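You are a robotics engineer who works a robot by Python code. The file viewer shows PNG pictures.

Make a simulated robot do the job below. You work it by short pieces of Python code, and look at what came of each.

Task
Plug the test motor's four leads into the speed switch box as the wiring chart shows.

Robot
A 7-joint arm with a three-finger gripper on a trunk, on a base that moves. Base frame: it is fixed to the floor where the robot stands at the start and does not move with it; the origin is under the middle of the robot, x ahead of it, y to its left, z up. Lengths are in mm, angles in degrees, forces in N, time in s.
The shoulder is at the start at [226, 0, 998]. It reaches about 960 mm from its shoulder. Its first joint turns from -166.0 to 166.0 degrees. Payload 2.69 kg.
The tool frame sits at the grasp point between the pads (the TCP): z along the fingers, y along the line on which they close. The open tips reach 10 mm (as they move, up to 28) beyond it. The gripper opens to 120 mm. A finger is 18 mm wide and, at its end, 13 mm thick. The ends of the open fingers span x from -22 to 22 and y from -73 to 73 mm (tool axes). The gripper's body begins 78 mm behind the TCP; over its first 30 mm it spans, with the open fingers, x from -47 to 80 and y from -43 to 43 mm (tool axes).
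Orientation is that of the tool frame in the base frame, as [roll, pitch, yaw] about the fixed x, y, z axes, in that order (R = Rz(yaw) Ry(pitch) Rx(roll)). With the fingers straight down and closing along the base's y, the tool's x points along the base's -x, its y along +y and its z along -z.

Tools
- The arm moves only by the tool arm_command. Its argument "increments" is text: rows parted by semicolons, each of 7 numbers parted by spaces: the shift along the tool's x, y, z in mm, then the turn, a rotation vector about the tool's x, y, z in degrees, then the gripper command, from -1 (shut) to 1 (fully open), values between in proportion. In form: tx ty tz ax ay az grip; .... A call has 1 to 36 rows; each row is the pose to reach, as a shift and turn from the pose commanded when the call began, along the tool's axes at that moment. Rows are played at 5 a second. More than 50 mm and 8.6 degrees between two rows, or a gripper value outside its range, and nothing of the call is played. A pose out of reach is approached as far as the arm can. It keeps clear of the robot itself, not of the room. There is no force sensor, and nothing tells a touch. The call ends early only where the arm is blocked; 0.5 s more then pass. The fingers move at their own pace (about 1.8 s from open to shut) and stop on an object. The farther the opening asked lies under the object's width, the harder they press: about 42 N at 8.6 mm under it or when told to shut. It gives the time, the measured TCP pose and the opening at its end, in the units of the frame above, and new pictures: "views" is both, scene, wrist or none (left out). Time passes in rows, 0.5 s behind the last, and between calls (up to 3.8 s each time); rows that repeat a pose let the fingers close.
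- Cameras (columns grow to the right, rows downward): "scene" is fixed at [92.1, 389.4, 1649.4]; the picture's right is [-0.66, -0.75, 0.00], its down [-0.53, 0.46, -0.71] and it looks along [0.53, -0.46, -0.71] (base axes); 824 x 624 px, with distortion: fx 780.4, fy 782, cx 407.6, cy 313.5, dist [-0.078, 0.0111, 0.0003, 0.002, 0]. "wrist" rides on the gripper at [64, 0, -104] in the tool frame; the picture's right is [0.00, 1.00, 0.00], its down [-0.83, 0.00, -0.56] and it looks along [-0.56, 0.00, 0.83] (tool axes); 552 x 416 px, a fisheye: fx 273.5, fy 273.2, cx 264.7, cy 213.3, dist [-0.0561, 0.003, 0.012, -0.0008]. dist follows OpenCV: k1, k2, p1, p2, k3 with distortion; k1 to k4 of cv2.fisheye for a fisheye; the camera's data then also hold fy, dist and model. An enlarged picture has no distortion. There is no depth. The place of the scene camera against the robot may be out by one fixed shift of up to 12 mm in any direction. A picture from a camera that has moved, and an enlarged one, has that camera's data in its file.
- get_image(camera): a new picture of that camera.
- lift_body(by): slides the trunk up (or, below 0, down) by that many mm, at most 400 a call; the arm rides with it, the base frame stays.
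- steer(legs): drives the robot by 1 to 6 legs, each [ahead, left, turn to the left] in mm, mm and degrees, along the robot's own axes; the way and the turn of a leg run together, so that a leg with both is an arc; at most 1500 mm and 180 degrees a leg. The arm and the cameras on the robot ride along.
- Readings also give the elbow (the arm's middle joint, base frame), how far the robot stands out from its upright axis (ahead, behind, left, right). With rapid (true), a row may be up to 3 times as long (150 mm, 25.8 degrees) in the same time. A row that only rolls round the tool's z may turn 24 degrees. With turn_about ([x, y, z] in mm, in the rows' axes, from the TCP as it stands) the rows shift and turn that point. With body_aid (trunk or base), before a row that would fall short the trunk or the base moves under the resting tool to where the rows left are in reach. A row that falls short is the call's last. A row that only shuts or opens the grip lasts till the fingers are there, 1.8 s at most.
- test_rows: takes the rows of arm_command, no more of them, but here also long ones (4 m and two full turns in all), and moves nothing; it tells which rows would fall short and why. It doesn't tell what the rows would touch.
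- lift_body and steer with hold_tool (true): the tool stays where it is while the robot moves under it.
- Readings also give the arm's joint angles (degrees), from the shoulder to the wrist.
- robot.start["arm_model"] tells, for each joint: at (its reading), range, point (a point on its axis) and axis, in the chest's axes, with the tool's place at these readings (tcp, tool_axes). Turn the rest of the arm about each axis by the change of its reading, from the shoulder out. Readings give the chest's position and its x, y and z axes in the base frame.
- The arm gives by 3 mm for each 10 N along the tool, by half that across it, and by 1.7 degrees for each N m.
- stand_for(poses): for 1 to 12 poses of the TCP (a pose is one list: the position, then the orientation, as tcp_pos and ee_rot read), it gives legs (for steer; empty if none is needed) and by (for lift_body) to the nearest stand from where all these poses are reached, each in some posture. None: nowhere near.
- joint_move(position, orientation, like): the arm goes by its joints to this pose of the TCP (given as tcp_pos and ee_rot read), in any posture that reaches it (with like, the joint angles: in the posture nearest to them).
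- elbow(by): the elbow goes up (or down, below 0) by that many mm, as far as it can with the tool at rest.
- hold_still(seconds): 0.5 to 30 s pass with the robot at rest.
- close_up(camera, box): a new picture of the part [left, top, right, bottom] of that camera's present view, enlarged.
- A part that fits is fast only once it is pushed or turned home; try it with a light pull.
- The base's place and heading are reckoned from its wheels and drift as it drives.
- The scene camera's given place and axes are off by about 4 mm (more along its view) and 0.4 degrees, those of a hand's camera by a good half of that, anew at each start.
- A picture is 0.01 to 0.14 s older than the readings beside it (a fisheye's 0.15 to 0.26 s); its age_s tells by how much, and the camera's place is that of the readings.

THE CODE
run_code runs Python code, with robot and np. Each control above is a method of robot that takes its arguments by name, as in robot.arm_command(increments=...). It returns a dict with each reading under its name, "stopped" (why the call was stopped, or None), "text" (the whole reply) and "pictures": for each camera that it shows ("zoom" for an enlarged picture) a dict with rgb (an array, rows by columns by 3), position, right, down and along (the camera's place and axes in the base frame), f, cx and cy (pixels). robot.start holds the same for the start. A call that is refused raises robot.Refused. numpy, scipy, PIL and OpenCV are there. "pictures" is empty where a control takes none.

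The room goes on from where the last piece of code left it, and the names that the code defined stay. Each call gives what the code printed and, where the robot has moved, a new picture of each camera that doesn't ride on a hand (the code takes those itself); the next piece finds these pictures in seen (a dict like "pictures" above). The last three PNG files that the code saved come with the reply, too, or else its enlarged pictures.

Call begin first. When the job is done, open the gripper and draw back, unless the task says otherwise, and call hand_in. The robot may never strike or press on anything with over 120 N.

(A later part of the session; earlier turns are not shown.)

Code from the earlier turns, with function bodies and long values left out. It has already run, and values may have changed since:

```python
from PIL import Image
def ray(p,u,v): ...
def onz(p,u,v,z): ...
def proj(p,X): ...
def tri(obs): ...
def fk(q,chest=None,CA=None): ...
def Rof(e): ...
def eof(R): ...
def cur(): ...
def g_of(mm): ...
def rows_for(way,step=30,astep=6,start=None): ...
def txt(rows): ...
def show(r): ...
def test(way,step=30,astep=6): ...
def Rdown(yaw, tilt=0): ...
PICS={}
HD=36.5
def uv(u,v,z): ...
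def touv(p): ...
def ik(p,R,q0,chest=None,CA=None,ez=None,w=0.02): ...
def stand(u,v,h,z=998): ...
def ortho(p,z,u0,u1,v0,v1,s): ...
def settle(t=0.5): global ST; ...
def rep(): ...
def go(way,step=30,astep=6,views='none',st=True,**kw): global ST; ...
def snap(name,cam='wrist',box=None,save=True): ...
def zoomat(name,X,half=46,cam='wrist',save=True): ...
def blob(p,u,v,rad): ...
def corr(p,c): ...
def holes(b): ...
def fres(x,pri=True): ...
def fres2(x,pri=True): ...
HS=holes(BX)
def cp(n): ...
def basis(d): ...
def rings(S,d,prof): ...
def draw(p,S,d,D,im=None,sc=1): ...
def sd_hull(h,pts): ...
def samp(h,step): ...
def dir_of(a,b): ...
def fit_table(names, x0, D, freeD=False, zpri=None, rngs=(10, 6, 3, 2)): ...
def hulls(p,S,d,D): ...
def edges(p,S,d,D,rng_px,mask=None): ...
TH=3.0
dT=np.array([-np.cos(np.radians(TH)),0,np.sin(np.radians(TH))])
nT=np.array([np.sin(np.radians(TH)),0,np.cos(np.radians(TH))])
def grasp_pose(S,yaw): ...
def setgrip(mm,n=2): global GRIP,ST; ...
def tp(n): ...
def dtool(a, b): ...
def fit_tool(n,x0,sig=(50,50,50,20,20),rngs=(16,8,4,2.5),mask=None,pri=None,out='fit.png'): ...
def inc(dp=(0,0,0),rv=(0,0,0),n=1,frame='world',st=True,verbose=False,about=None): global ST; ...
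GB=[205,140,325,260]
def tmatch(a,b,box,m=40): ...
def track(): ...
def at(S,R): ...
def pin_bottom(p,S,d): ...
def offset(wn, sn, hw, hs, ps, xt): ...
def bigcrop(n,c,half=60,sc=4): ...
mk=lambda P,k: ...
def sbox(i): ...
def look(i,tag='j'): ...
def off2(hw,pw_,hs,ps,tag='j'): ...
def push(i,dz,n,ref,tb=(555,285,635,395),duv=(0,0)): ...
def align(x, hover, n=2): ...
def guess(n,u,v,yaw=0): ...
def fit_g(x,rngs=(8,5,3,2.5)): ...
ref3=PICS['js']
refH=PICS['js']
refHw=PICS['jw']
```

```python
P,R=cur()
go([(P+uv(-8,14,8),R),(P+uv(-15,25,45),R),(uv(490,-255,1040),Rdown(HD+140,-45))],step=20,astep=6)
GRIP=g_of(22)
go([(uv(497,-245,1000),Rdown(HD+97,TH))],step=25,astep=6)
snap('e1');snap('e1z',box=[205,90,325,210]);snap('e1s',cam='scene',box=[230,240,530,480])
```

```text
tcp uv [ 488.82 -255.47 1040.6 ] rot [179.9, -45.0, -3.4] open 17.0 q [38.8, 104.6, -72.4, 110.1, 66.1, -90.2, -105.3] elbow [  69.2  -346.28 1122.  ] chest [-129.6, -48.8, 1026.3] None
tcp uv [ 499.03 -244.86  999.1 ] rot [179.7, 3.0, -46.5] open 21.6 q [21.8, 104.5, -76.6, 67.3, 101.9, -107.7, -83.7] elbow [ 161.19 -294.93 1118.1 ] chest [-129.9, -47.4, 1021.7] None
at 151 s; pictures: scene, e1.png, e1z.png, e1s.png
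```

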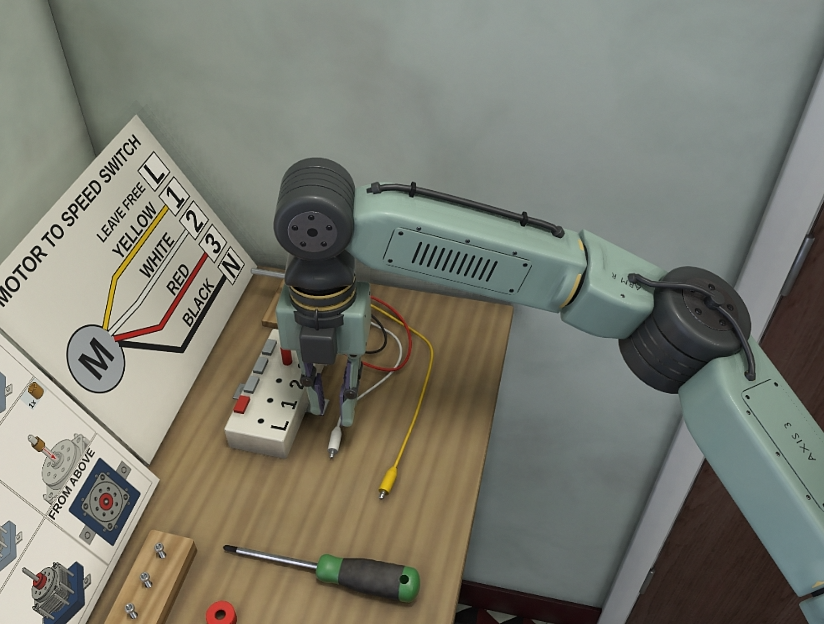

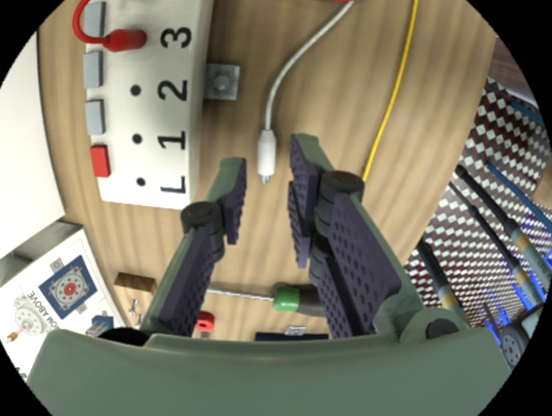

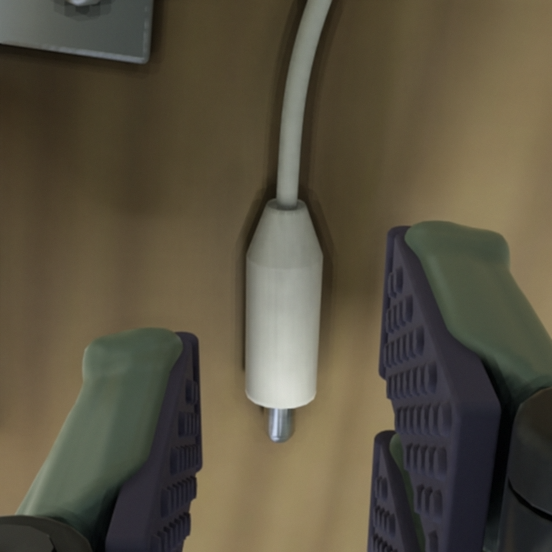

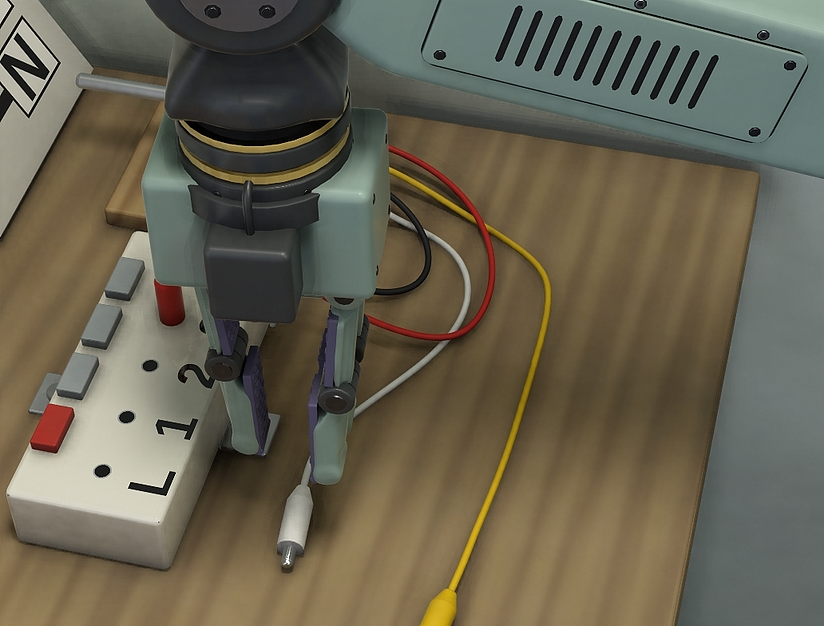

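```python
x=fit_tool('e1z',guess('e1z',281,394),sig=(50,50,1.0,20,0.3),rngs=(10,6,4,2.5))
assert abs(x[:3]@nT-(cur()[0][2]-928.9))<3
x=align(x,14);x=fit_g(x,rngs=(14,8,4,2.5))
x=align(x,3,n=3);x=fit_g(x,rngs=(14,8,4,2.5))
snap('g1s',cam='scene',box=[270,370,410,480])
```

```text
e1z fit [-17.89   0.8   68.9   -1.28   3.03] d,h 21.47 67.87 sd [0.17 0.04 0.37 0.14 0.3 ] n 153 med 0.24
move [ 5.38 -0.05 33.42] [ 0.32 -0.    0.37] shoulder [ 495.26 -223.69  931.23]
tcp uv [ 497.9  -249.25  965.5 ] rot [-179.8, 3.0, -47.0] open 21.6 q [23.8, 102.1, -78.3, 70.8, 101.0, -104.2, -82.7] elbow [ 154.49 -307.01 1103.4 ] chest [-129.9, -47.4, 1021.7] None
g2 fit [-24.     0.59  37.08  -0.78   3.01] d,h 25.91 35.78 sd [0.13 0.03 0.2  0.11 0.29] n 178 med 0.27
g2 fit [-23.54   0.58  36.29  -0.79   3.14] d,h 25.4 35.0 sd [0.15 0.03 0.24 0.1  0.29] n 180 med 0.19
h by reading 36.6
move [-0.2  -0.74 12.62] [-0.21 -0.   -0.1 ] shoulder [ 494.51 -223.52  929.7 ]
tcp uv [ 500.37 -247.09  951.9 ] rot [-179.8, 3.0, -46.9] open 21.6 q [23.7, 101.0, -78.7, 71.5, 100.2, -103.4, -82.3] elbow [ 156.38 -309.16 1097.6 ] chest [-129.9, -47.4, 1021.7] None
g2 fit [-22.98   2.6   24.18  -0.83   3.18] d,h 24.21 22.95 sd [0.12 0.03 0.17 0.09 0.28] n 191 med 0.25
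g2 fit [-22.92   2.6   24.12  -0.83   3.35] d,h 24.15 22.89 sd [0.14 0.03 0.21 0.09 0.28] n 191 med 0.24
h by reading 23.0
at 154 s; pictures: scene, fit.png, g1s.png
```

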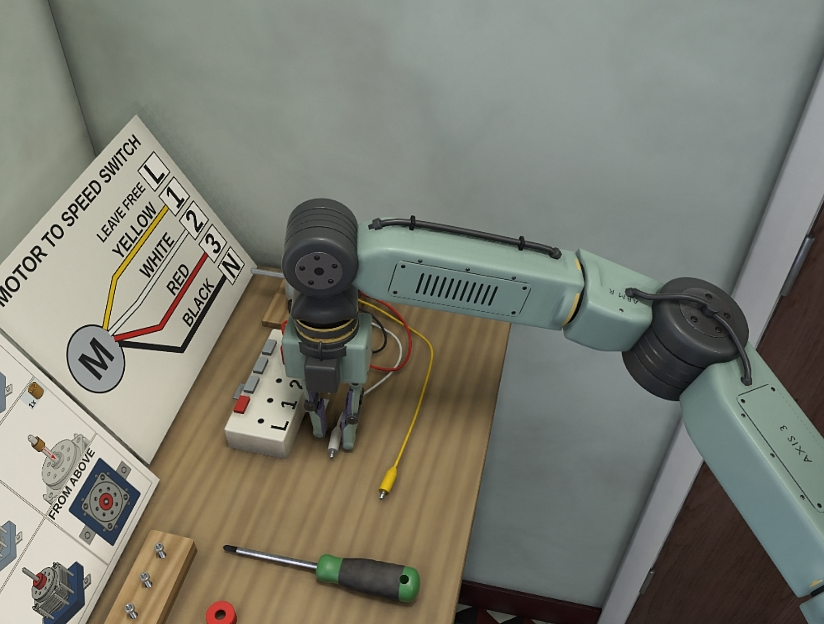

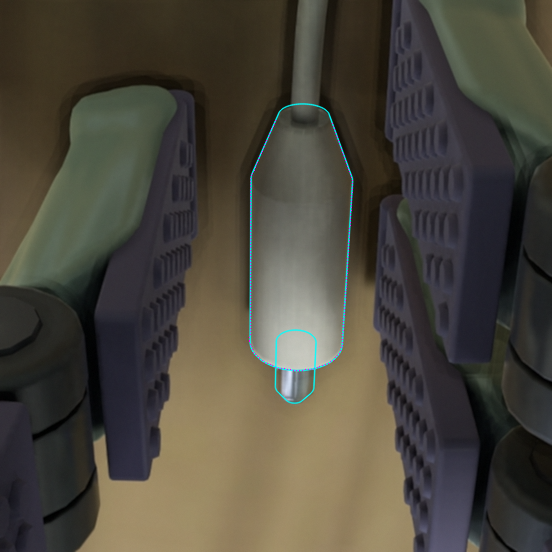

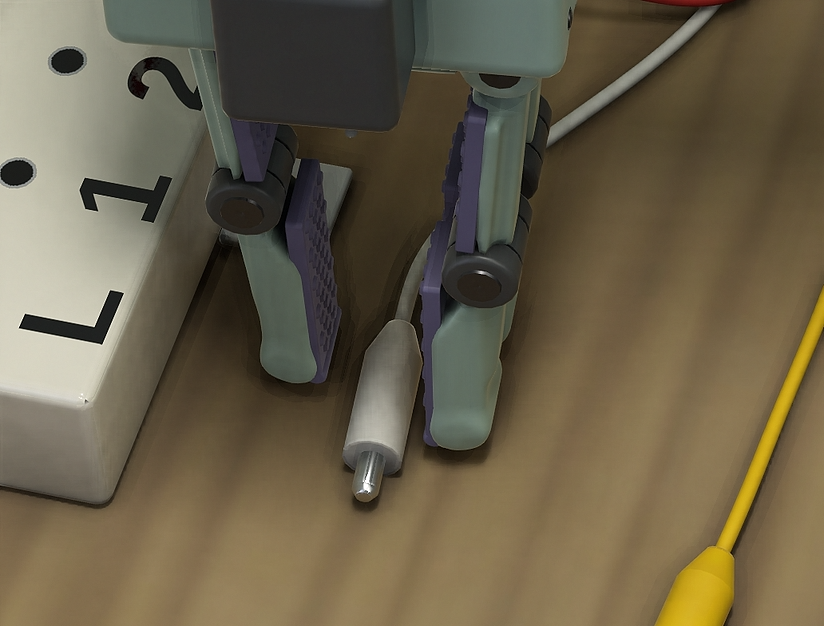

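```python
x=align(x,0.4,n=2);x=fit_g(x,rngs=(14,8,4,2.5))
print(x,x[:3]@dT,x[:3]@nT)
```

```text
move [1.01 1.3  2.28] [-0.2  -0.   -0.06] shoulder [ 495.08 -223.35  928.95]
tcp uv [ 497.92 -248.89  950.5 ] rot [179.6, 3.0, -47.0] open 21.6 q [23.9, 100.8, -78.9, 71.9, 100.1, -103.7, -82.1] elbow [ 156.  -309.  1096.6] chest [-129.9, -47.4, 1021.7] None
g2 fit [-23.53   0.    22.17  -0.8    3.08] d,h 24.66 20.91 sd [0.12 0.03 0.17 0.09 0.28] n 192 med 0.25
g2 fit [-23.23  -0.    21.73  -0.8    3.25] d,h 24.33 20.48 sd [0.14 0.03 0.2  0.09 0.28] n 193 med 0.23
h by reading 21.6
[-23.62   0.    22.31  -0.8    3.25] 24.7551321752605 21.04237265045773
at 155 s; pictures: scene, fit.png
```

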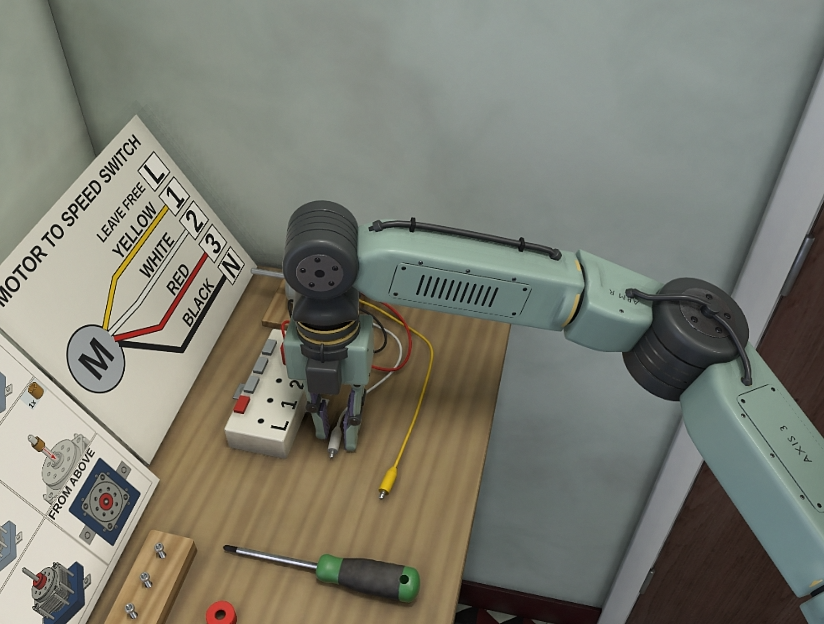

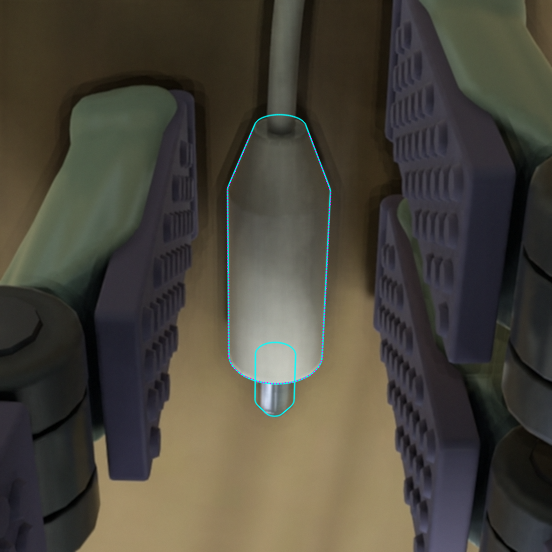

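```python
dd=np.array([0,-0.7,0])-0.6*dT
inc(dp=dd,frame='tool',verbose=True);x[:3]-=dd
x=fit_g(x);P,R=cur();tilt=np.degrees(np.arcsin((R@[-1,0,0])[2]));print('tilt',tilt)
setgrip(8,3);setgrip(None,3)
P,R=cur();go([(P+uv(0,-8,20),R)],step=12)
snap('h3',box=GB,save=False)
xt=fit_tool('h3',[x[0],1.2,x[2],-0.9,TH],sig=(50,50,0.4,5,0.3),rngs=(6,4,2.5),mask=mk)
SH=xt[:3].copy();xt[3]=-0.4;xt[4]=tilt;RI=Rdown(HD+180,xt[4]-90)
go([at((500,-245,965),Rdown(HD+112,-12)),at((512,-262,975),Rdown(HD+140,-45))],step=20,astep=5)
snap('h4')
```

```text
tcp uv [ 498.68 -248.71  950.5 ] rot [179.6, 3.0, -47.0] open 21.6 q [23.7, 100.8, -78.9, 71.4, 100.0, -103.7, -82.4] elbow [ 154.87 -308.17 1095.2 ] chest [-129.9, -47.4, 1021.7] None
g2 fit [-24.39   1.07  22.23  -0.82   3.09] d,h 25.52 20.92 sd [0.12 0.03 0.17 0.1  0.28] n 190 med 0.25
g2 fit [-24.11   1.06  21.84  -0.82   3.27] d,h 25.22 20.54 sd [0.14 0.03 0.2  0.09 0.28] n 190 med 0.23
h by reading 21.6
tilt 3.0000000000000004
tcp uv [ 499.1  -248.64  950.5 ] rot [179.6, 3.0, -47.0] open 11.9 q [23.6, 100.8, -78.9, 71.3, 100.0, -103.8, -82.4] elbow [ 154.85 -307.53 1093.5 ] chest [-129.9, -47.4, 1021.7] None
tcp uv [ 499.1  -248.64  950.5 ] rot [179.6, 3.0, -47.0] open 11.9 q [23.6, 100.8, -78.9, 71.3, 100.0, -103.7, -82.4] elbow [ 154.85 -307.53 1093.5 ] chest [-129.9, -47.4, 1021.7] None
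tcp uv [ 499.63 -256.5   968.5 ] rot [179.6, 3.0, -47.0] open 11.9 q [23.2, 102.0, -77.8, 68.8, 100.3, -105.5, -84.0] elbow [ 157.21 -305.17 1103.  ] chest [-129.9, -47.4, 1021.7] None
h3 fit [-24.12   1.24  22.06  -0.7    2.97] d,h 25.24 20.77 sd [0.17 0.05 0.23 0.14 0.29] n 81 med 0.27
tcp uv [ 513.13 -262.63 1008.5 ] rot [-179.7, -45.2, -3.5] open 11.9 q [38.1, 108.7, -80.6, 107.7, 66.9, -81.5, -102.4] elbow [  71.29 -336.39 1143.8 ] chest [-130.5, -47.8, 1024.0] None
at 164 s; pictures: scene, fit.png, h4.png
```

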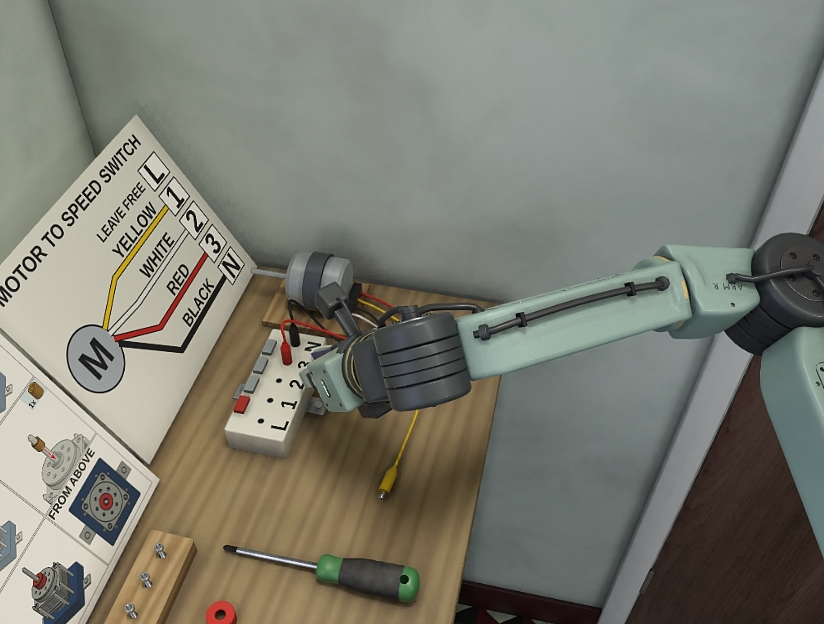

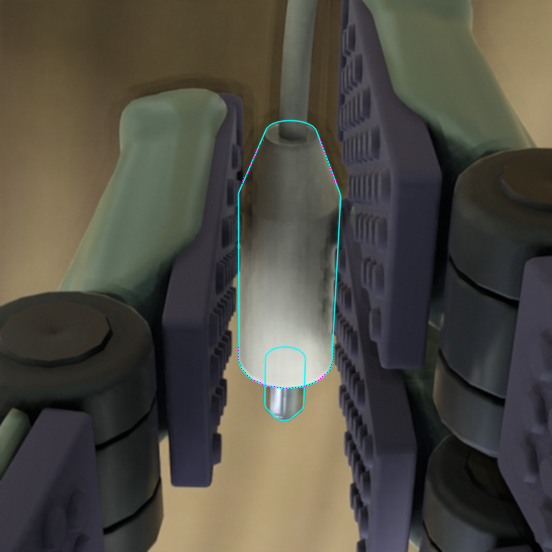

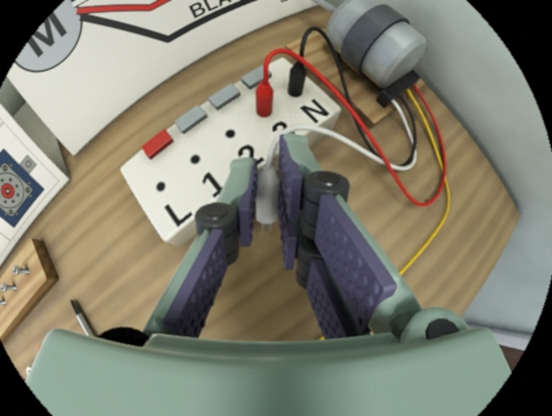

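```python
go([at((535,-275,980),Rdown(HD+165,-70)),at((560,-281,982),RI)],step=20,astep=5)
snap('i1');snap('i1z',box=GB,save=False);zoomat('i1s',HS[2]+[0,0,25],70,cam='scene')
Image.fromarray(np.hstack([np.pad(PICS['i1']['rgb'],((0,136),(0,0),(0,0))),PICS['i1z']['rgb']])).save('i1.png')
```

```text
tcp uv [ 540.77 -281.09 1007.7 ] rot [-177.6, -87.1, 34.2] open 11.9 q [57.7, 81.8, -85.5, 116.0, 19.9, -23.8, -116.2] elbow [ -40.21 -379.65  976.  ] chest [-130.5, -47.8, 1024.0] None
at 168 s; pictures: scene, i1s.png, i1.png
```

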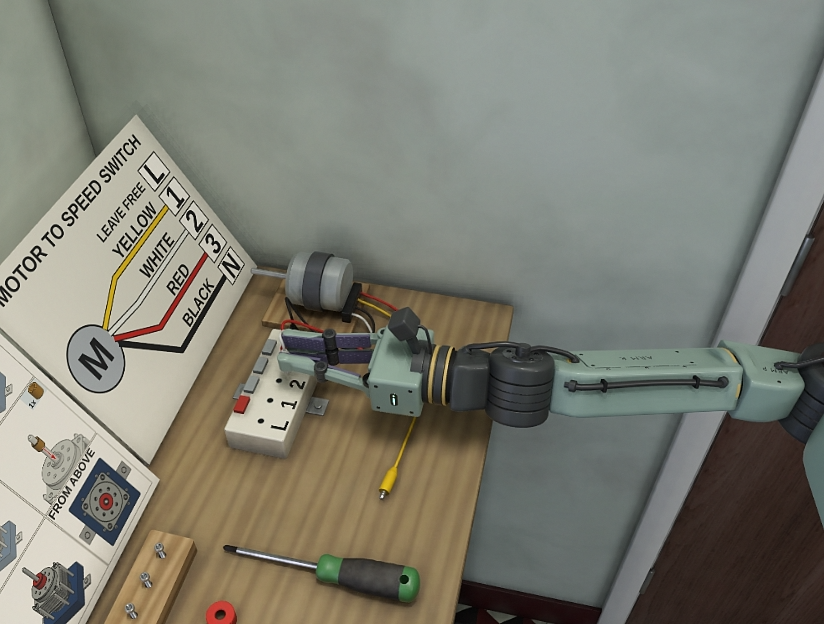

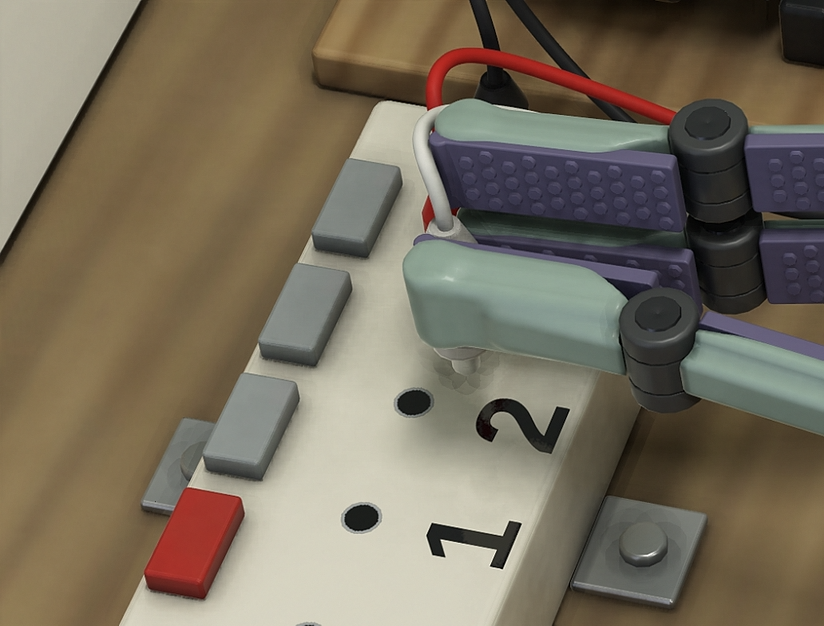

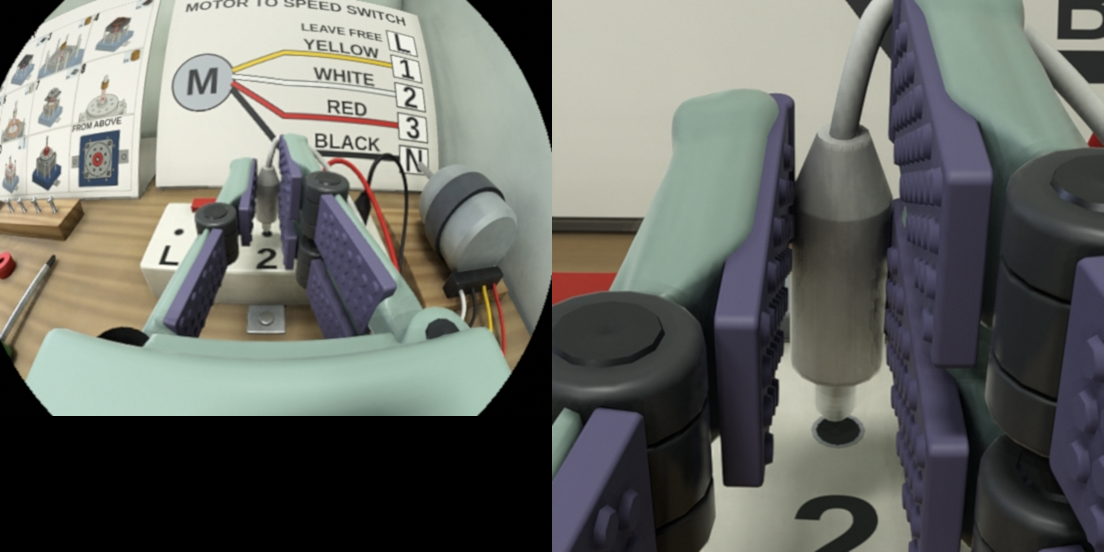

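```python
D=offset('i1z','i1s',np.array([286,430.5-2.5]),np.array([414,402]),np.array([468,375.]),xt)
inc(dp=np.array([-D[0],-D[1],0]),n=3,verbose=True)
inc(dp=np.array([0,0,5-D[2]]),n=3,verbose=True)
look(2)
```

```text
pin - hole (u,v,z) [-12.78   0.43  13.43] res [ 0.01 -0.01 -0.01 -0.01] axis [  0.1    0.52 -57.3 ]
tcp uv [ 552.33 -280.94 1010.1 ] rot [-177.7, -87.2, 34.2] open 11.9 q [55.7, 82.2, -85.2, 113.8, 19.9, -23.6, -115.9] elbow [ -29.31 -377.02  978.9 ] chest [-130.5, -47.8, 1024.0] None
tcp uv [ 553.12 -280.53 1000.9 ] rot [-177.8, -87.0, 34.2] open 11.9 q [55.8, 81.0, -85.8, 113.9, 18.8, -23.6, -116.1] elbow [ -29.44 -375.18  969.1 ] chest [-130.5, -47.8, 1024.0] None
at 171 s; pictures: scene, look.png, looks.png
```

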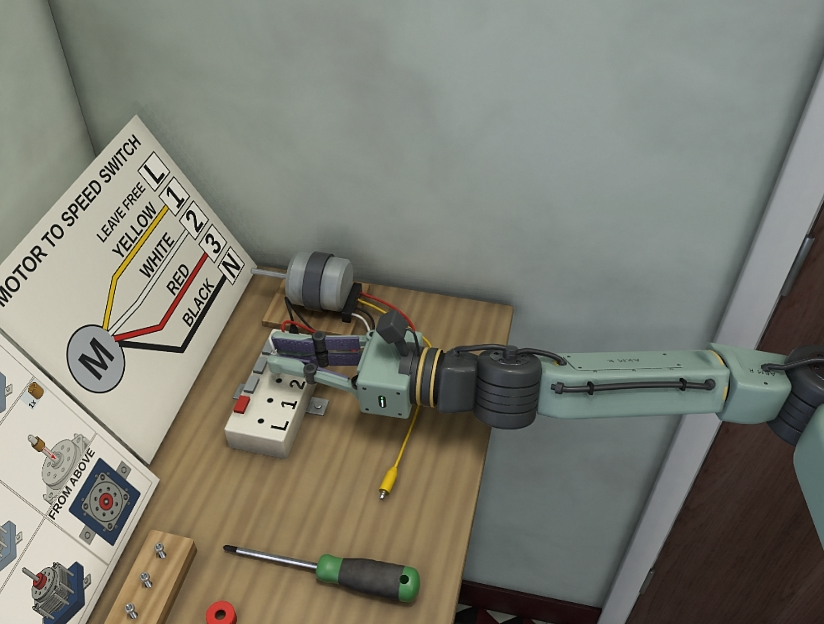

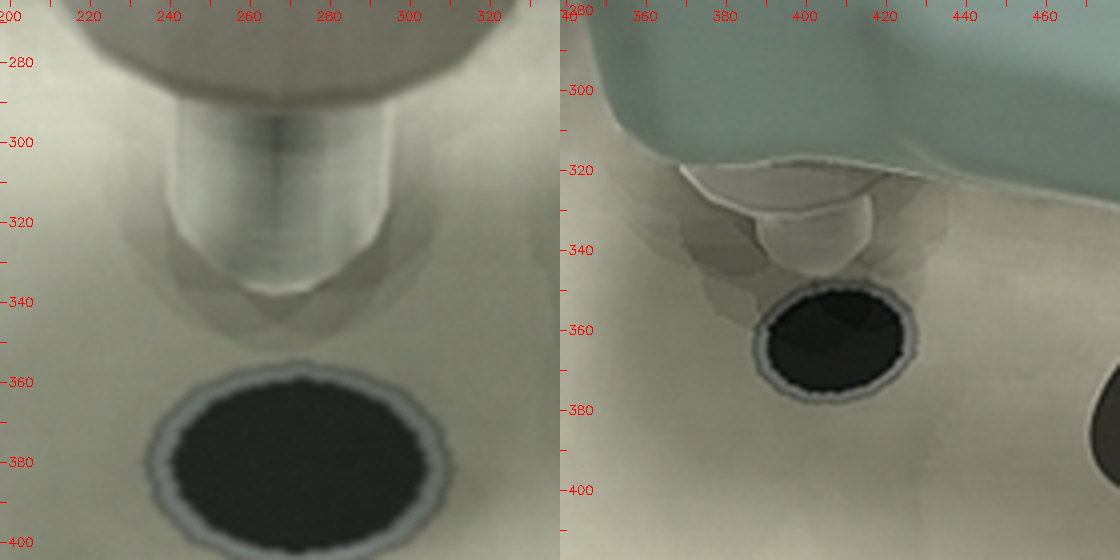

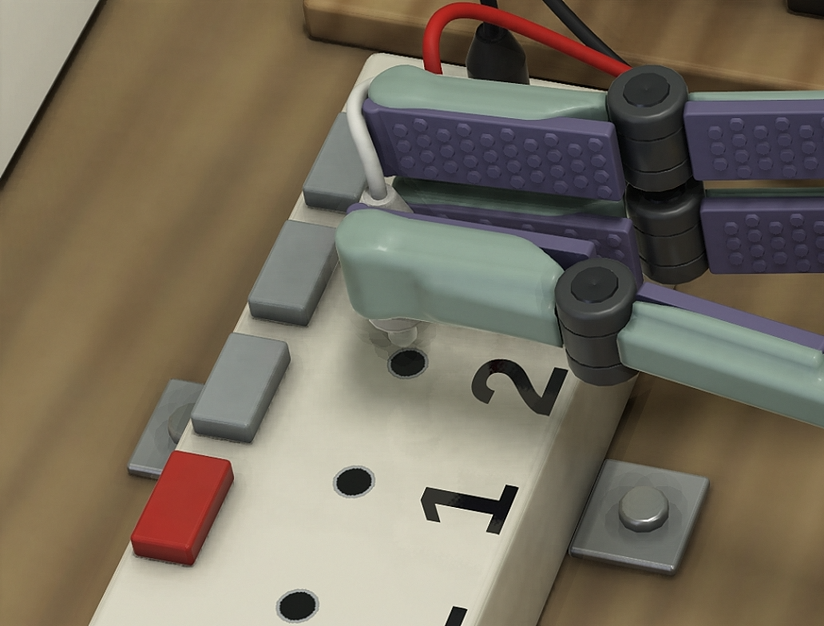

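```python
D=off2((272.5,381.0),(267,338.5),(407.3,362.7),(403,346.5))
inc(dp=np.array([-D[0],-D[1],3.5-D[2]]),n=2,verbose=True)
look(2)
```

```text
pin - hole (u,v,z) [-0.01  0.52  6.73] res [-0.05  0.09  0.05  0.09] axis [  0.     0.51 -57.3 ]
tcp uv [ 552.34 -280.08  997.3 ] rot [-177.7, -87.2, 34.2] open 11.9 q [55.8, 80.4, -86.0, 114.0, 18.3, -23.6, -116.2] elbow [ -29.09 -376.56  968.7 ] chest [-130.5, -47.8, 1024.0] None
at 173 s; pictures: scene, look.png, looks.png
```

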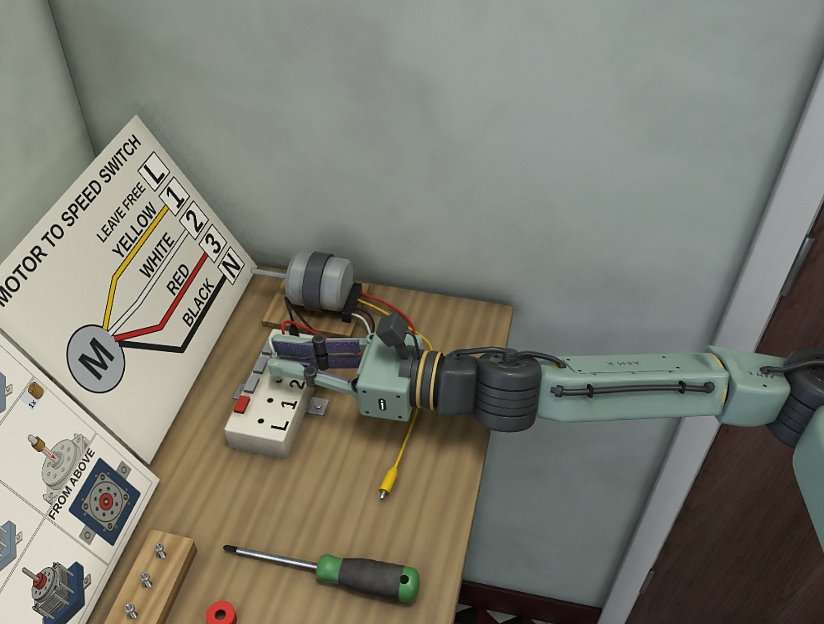

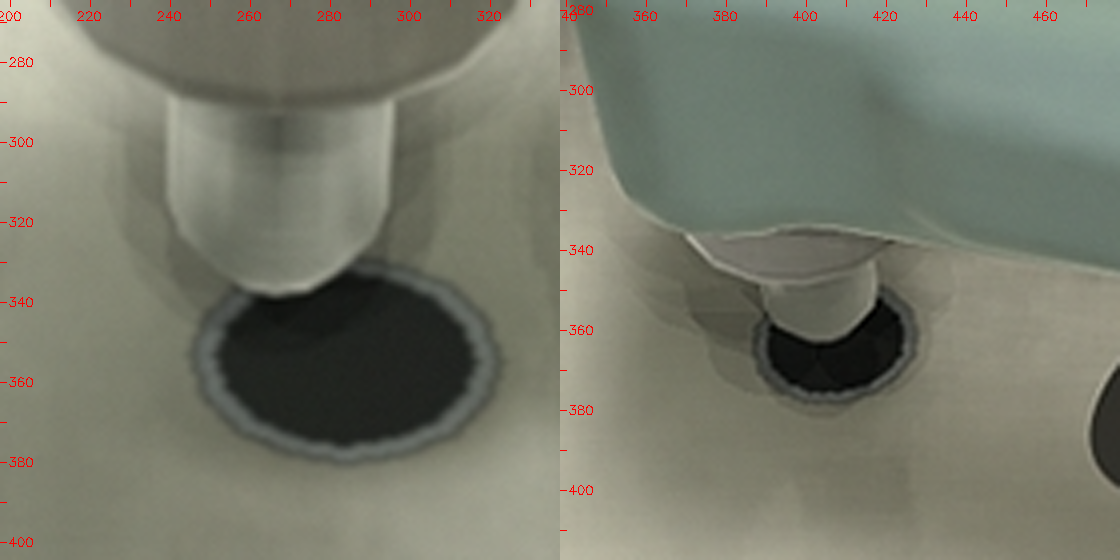

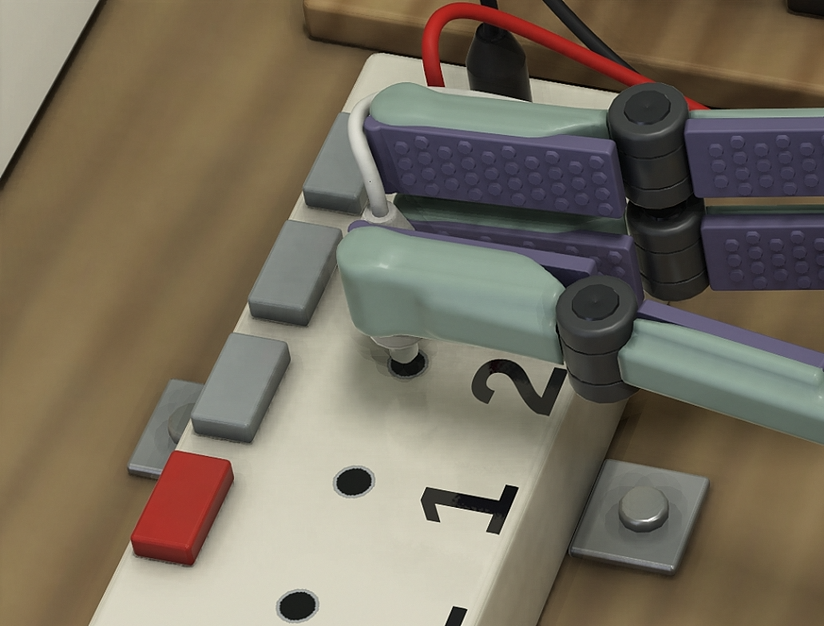

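```python
D=off2((284,354.7),(267,338.5),(407.3,362.7),(404,363))
inc(dp=np.array([-D[0],-D[1],0]),n=1,verbose=True)
look(2)
```

```text
pin - hole (u,v,z) [-0.16  1.66  3.3 ] res [-0.01  0.02  0.01  0.02] axis [  0.2    0.51 -57.3 ]
tcp uv [ 552.49 -281.06  997.  ] rot [-177.9, -87.1, 34.3] open 11.9 q [55.8, 80.6, -86.0, 113.7, 18.4, -23.3, -116.2] elbow [ -31.2  -378.23  966.3 ] chest [-130.5, -47.8, 1024.0] None
at 174 s; pictures: scene, look.png, looks.png
```

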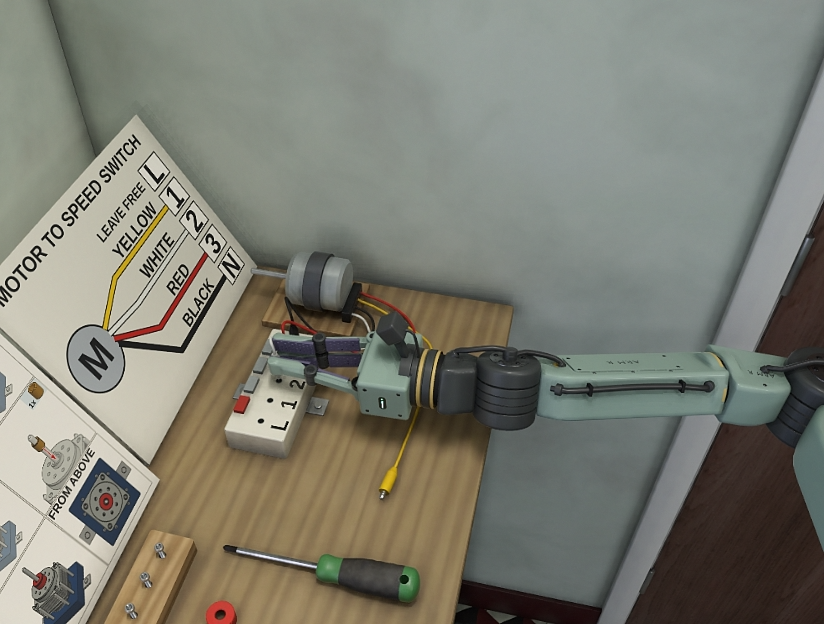

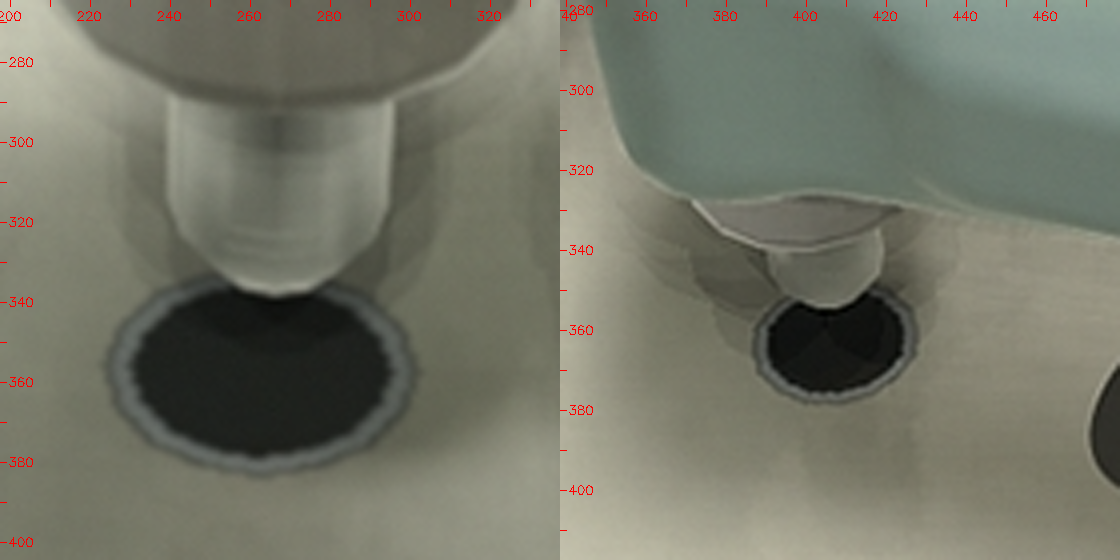

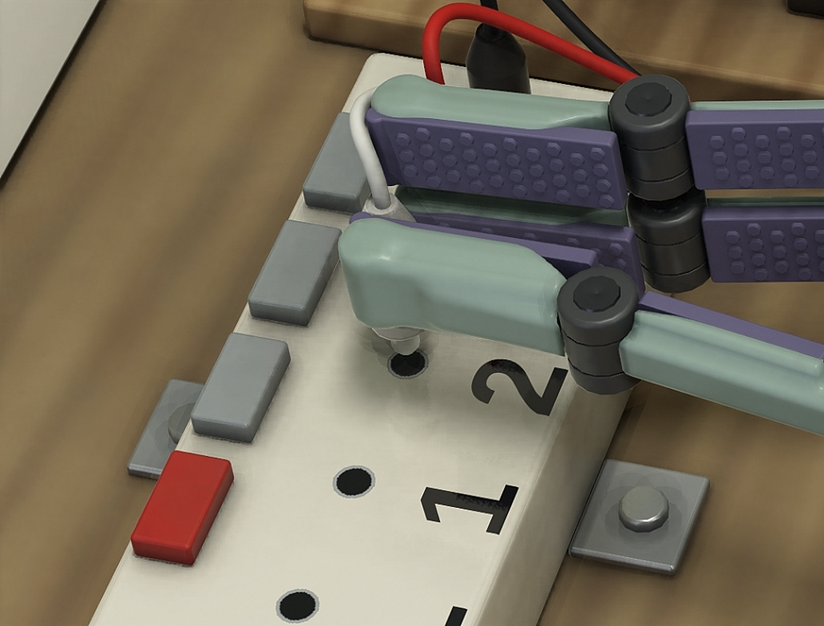

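```python
D=off2((263,357.5),(267,338.5),(407.3,362.7),(405.7,354.7))
inc(dp=np.array([-D[0]*.5,-D[1]*.5,-D[2]-1.5]),n=3,verbose=True)
look(2)
```

```text
pin - hole (u,v,z) [ 0.22 -0.39  3.32] res [-0.    0.    0.    0.01] axis [  0.1    0.51 -57.3 ]
tcp uv [ 552.25 -282.38  993.2 ] rot [-175.4, -87.2, 32.2] open 11.9 q [55.9, 79.9, -86.3, 113.5, 17.8, -22.9, -116.3] elbow [ -29.36 -378.1   964.9 ] chest [-130.6, -47.8, 1024.1] None
at 179 s; pictures: scene, look.png, looks.png
```

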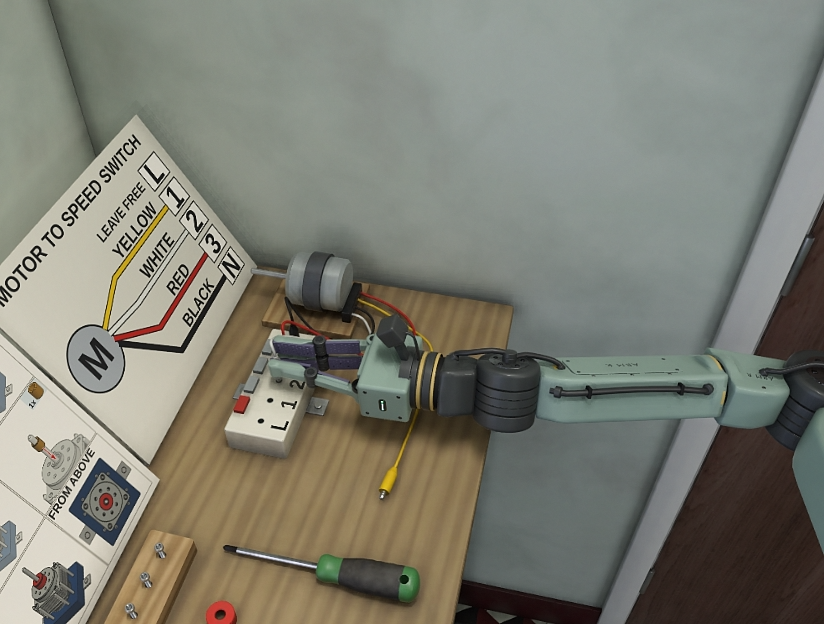

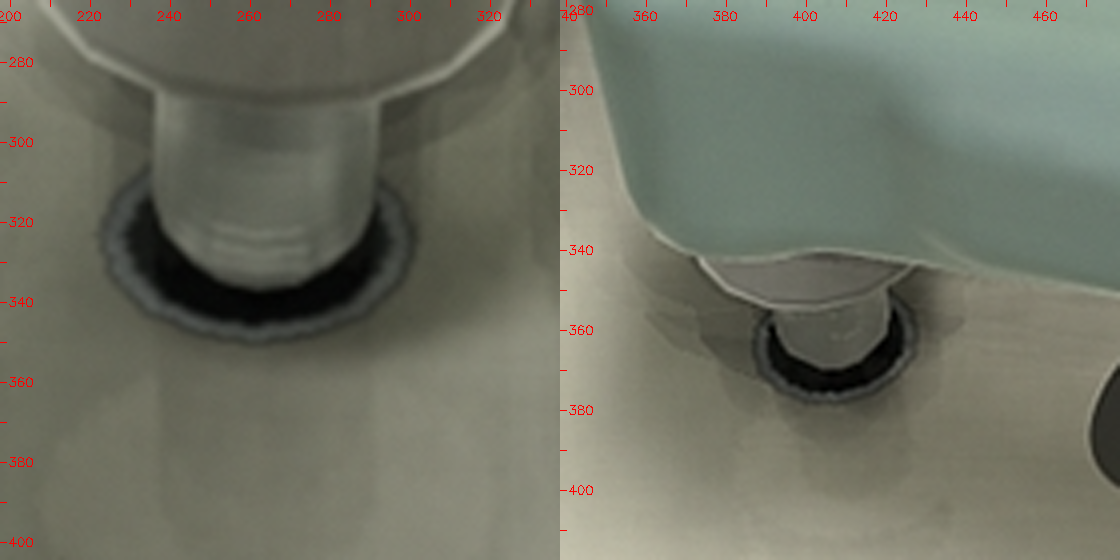

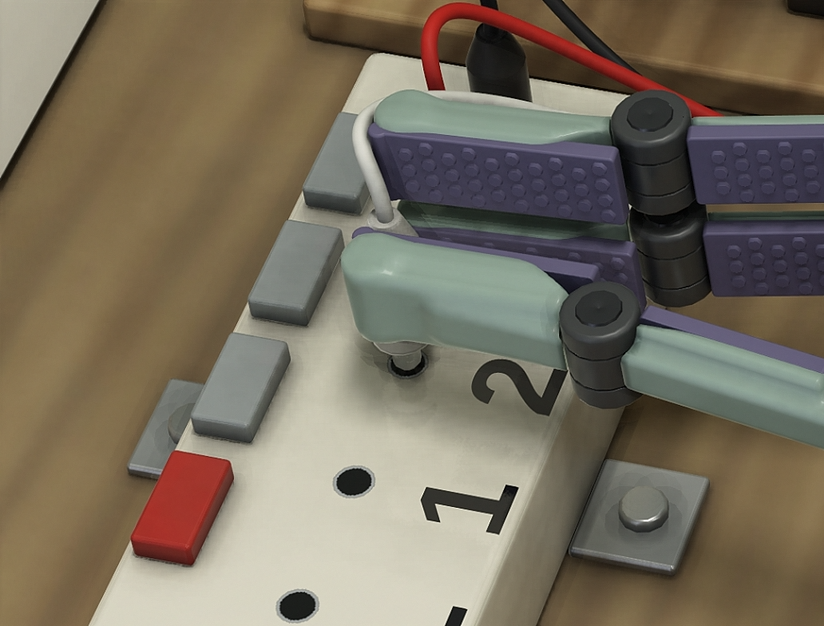

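```python
ref2=PICS['js']
push(2,2.2,3,ref2,tb=(330,245,450,335),duv=(0.05,0.2))
```

```text
tcp uv [ 553.5  -282.55  991.  ] rot [-176.3, -87.4, 32.7] open 11.9 q [55.9, 79.4, -86.4, 113.6, 17.3, -22.9, -116.4] elbow [ -30.35 -375.74  962.7 ] chest [-130.7, -47.8, 1024.1] None
   finger moved (u,z) [ 0.04 -1.83]
tcp uv [ 552.59 -282.26  990.6 ] rot [-177.3, -87.4, 33.7] open 11.9 q [55.8, 79.2, -86.4, 113.5, 17.1, -23.0, -116.4] elbow [ -30.26 -374.94  959.2 ] chest [-130.9, -47.9, 1024.1] None
   finger moved (u,z) [ 0.08 -2.52]
tcp uv [ 552.57 -281.62  988.2 ] rot [179.5, -87.6, 36.7] open 11.9 q [55.8, 78.6, -86.4, 113.6, 16.4, -23.1, -116.5] elbow [ -29.57 -373.34  955.8 ] chest [-131.0, -48.0, 1024.1] None
   finger moved (u,z) [ 0.14 -4.12]
at 182 s; pictures: scene, look.png, looks.png, push.png
```

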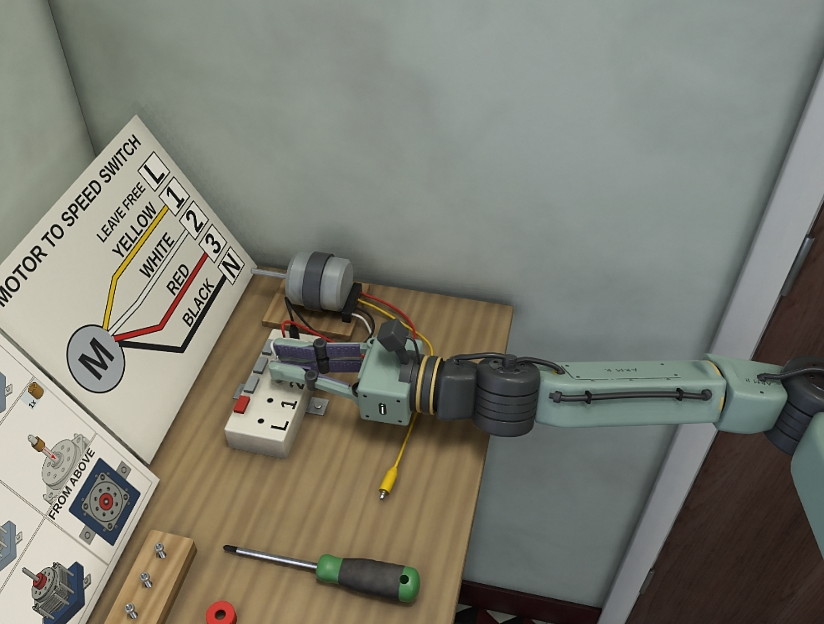

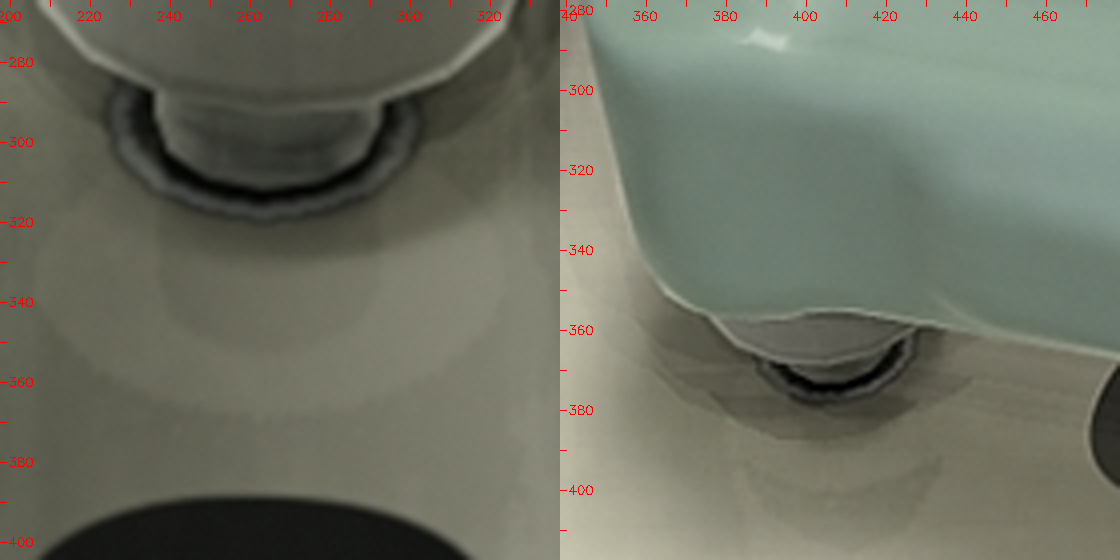

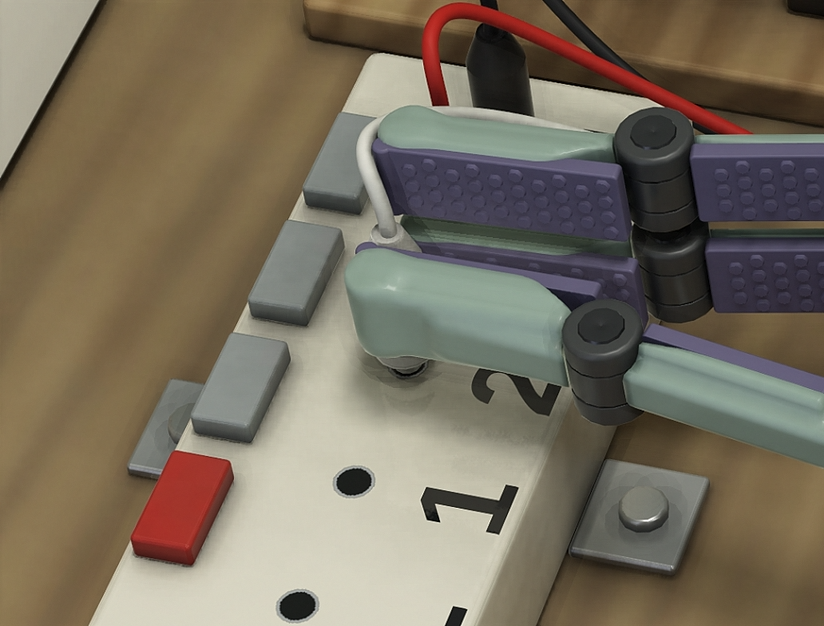

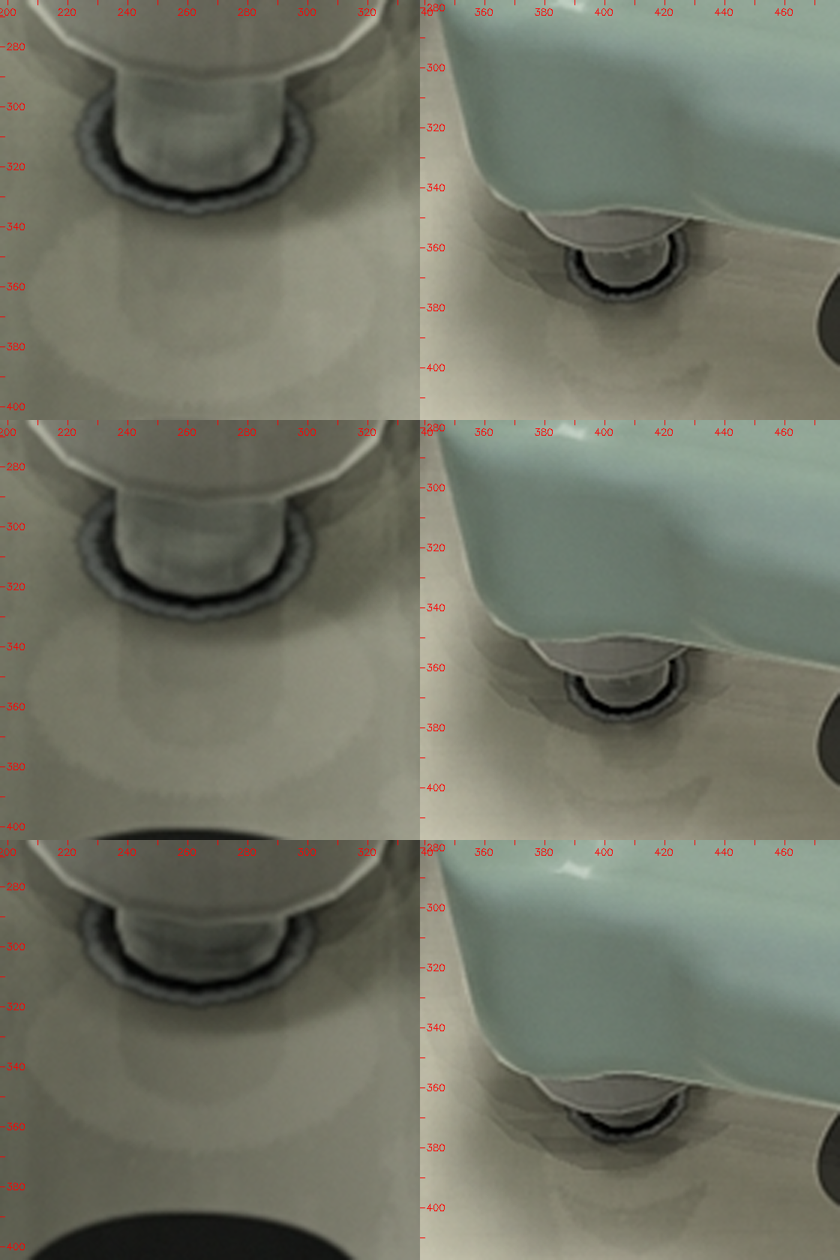

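```python
push(2,2.0,4,ref2,tb=(330,245,450,335))
```

```text
tcp uv [ 551.79 -281.66  988.2 ] rot [178.0, -87.8, 38.4] open 11.9 q [55.9, 78.1, -86.4, 113.6, 15.9, -23.0, -116.6] elbow [ -28.47 -374.03  950.9 ] chest [-130.1, -47.5, 1023.1] None
   finger moved (u,z) [-0.02 -5.39]
tcp uv [ 552.6 -280.9  983.5] rot [178.7, -87.6, 37.6] open 11.9 q [55.9, 77.9, -86.6, 113.6, 15.7, -23.0, -116.6] elbow [ -27.65 -376.63  950.  ] chest [-129.9, -47.5, 1023.0] None
   finger moved (u,z) [ 0.29 -8.83]
tcp uv [ 551.63 -281.04  983.1 ] rot [177.6, -87.7, 38.9] open 11.9 q [55.9, 77.5, -86.6, 113.6, 15.4, -22.9, -116.7] elbow [ -30.96 -372.19  948.7 ] chest [-130.0, -47.5, 1023.1] None
   finger moved (u,z) [ 0.12 -9.98]
tcp uv [ 551.49 -281.07  983.  ] rot [175.9, -88.0, 40.5] open 11.9 q [55.9, 77.3, -86.6, 113.6, 15.2, -22.8, -116.7] elbow [ -29.38 -371.24  947.9 ] chest [-130.1, -47.5, 1023.1] None
   finger moved (u,z) [  0.12 -10.04]
at 186 s; pictures: scene, look.png, looks.png, push.png
```

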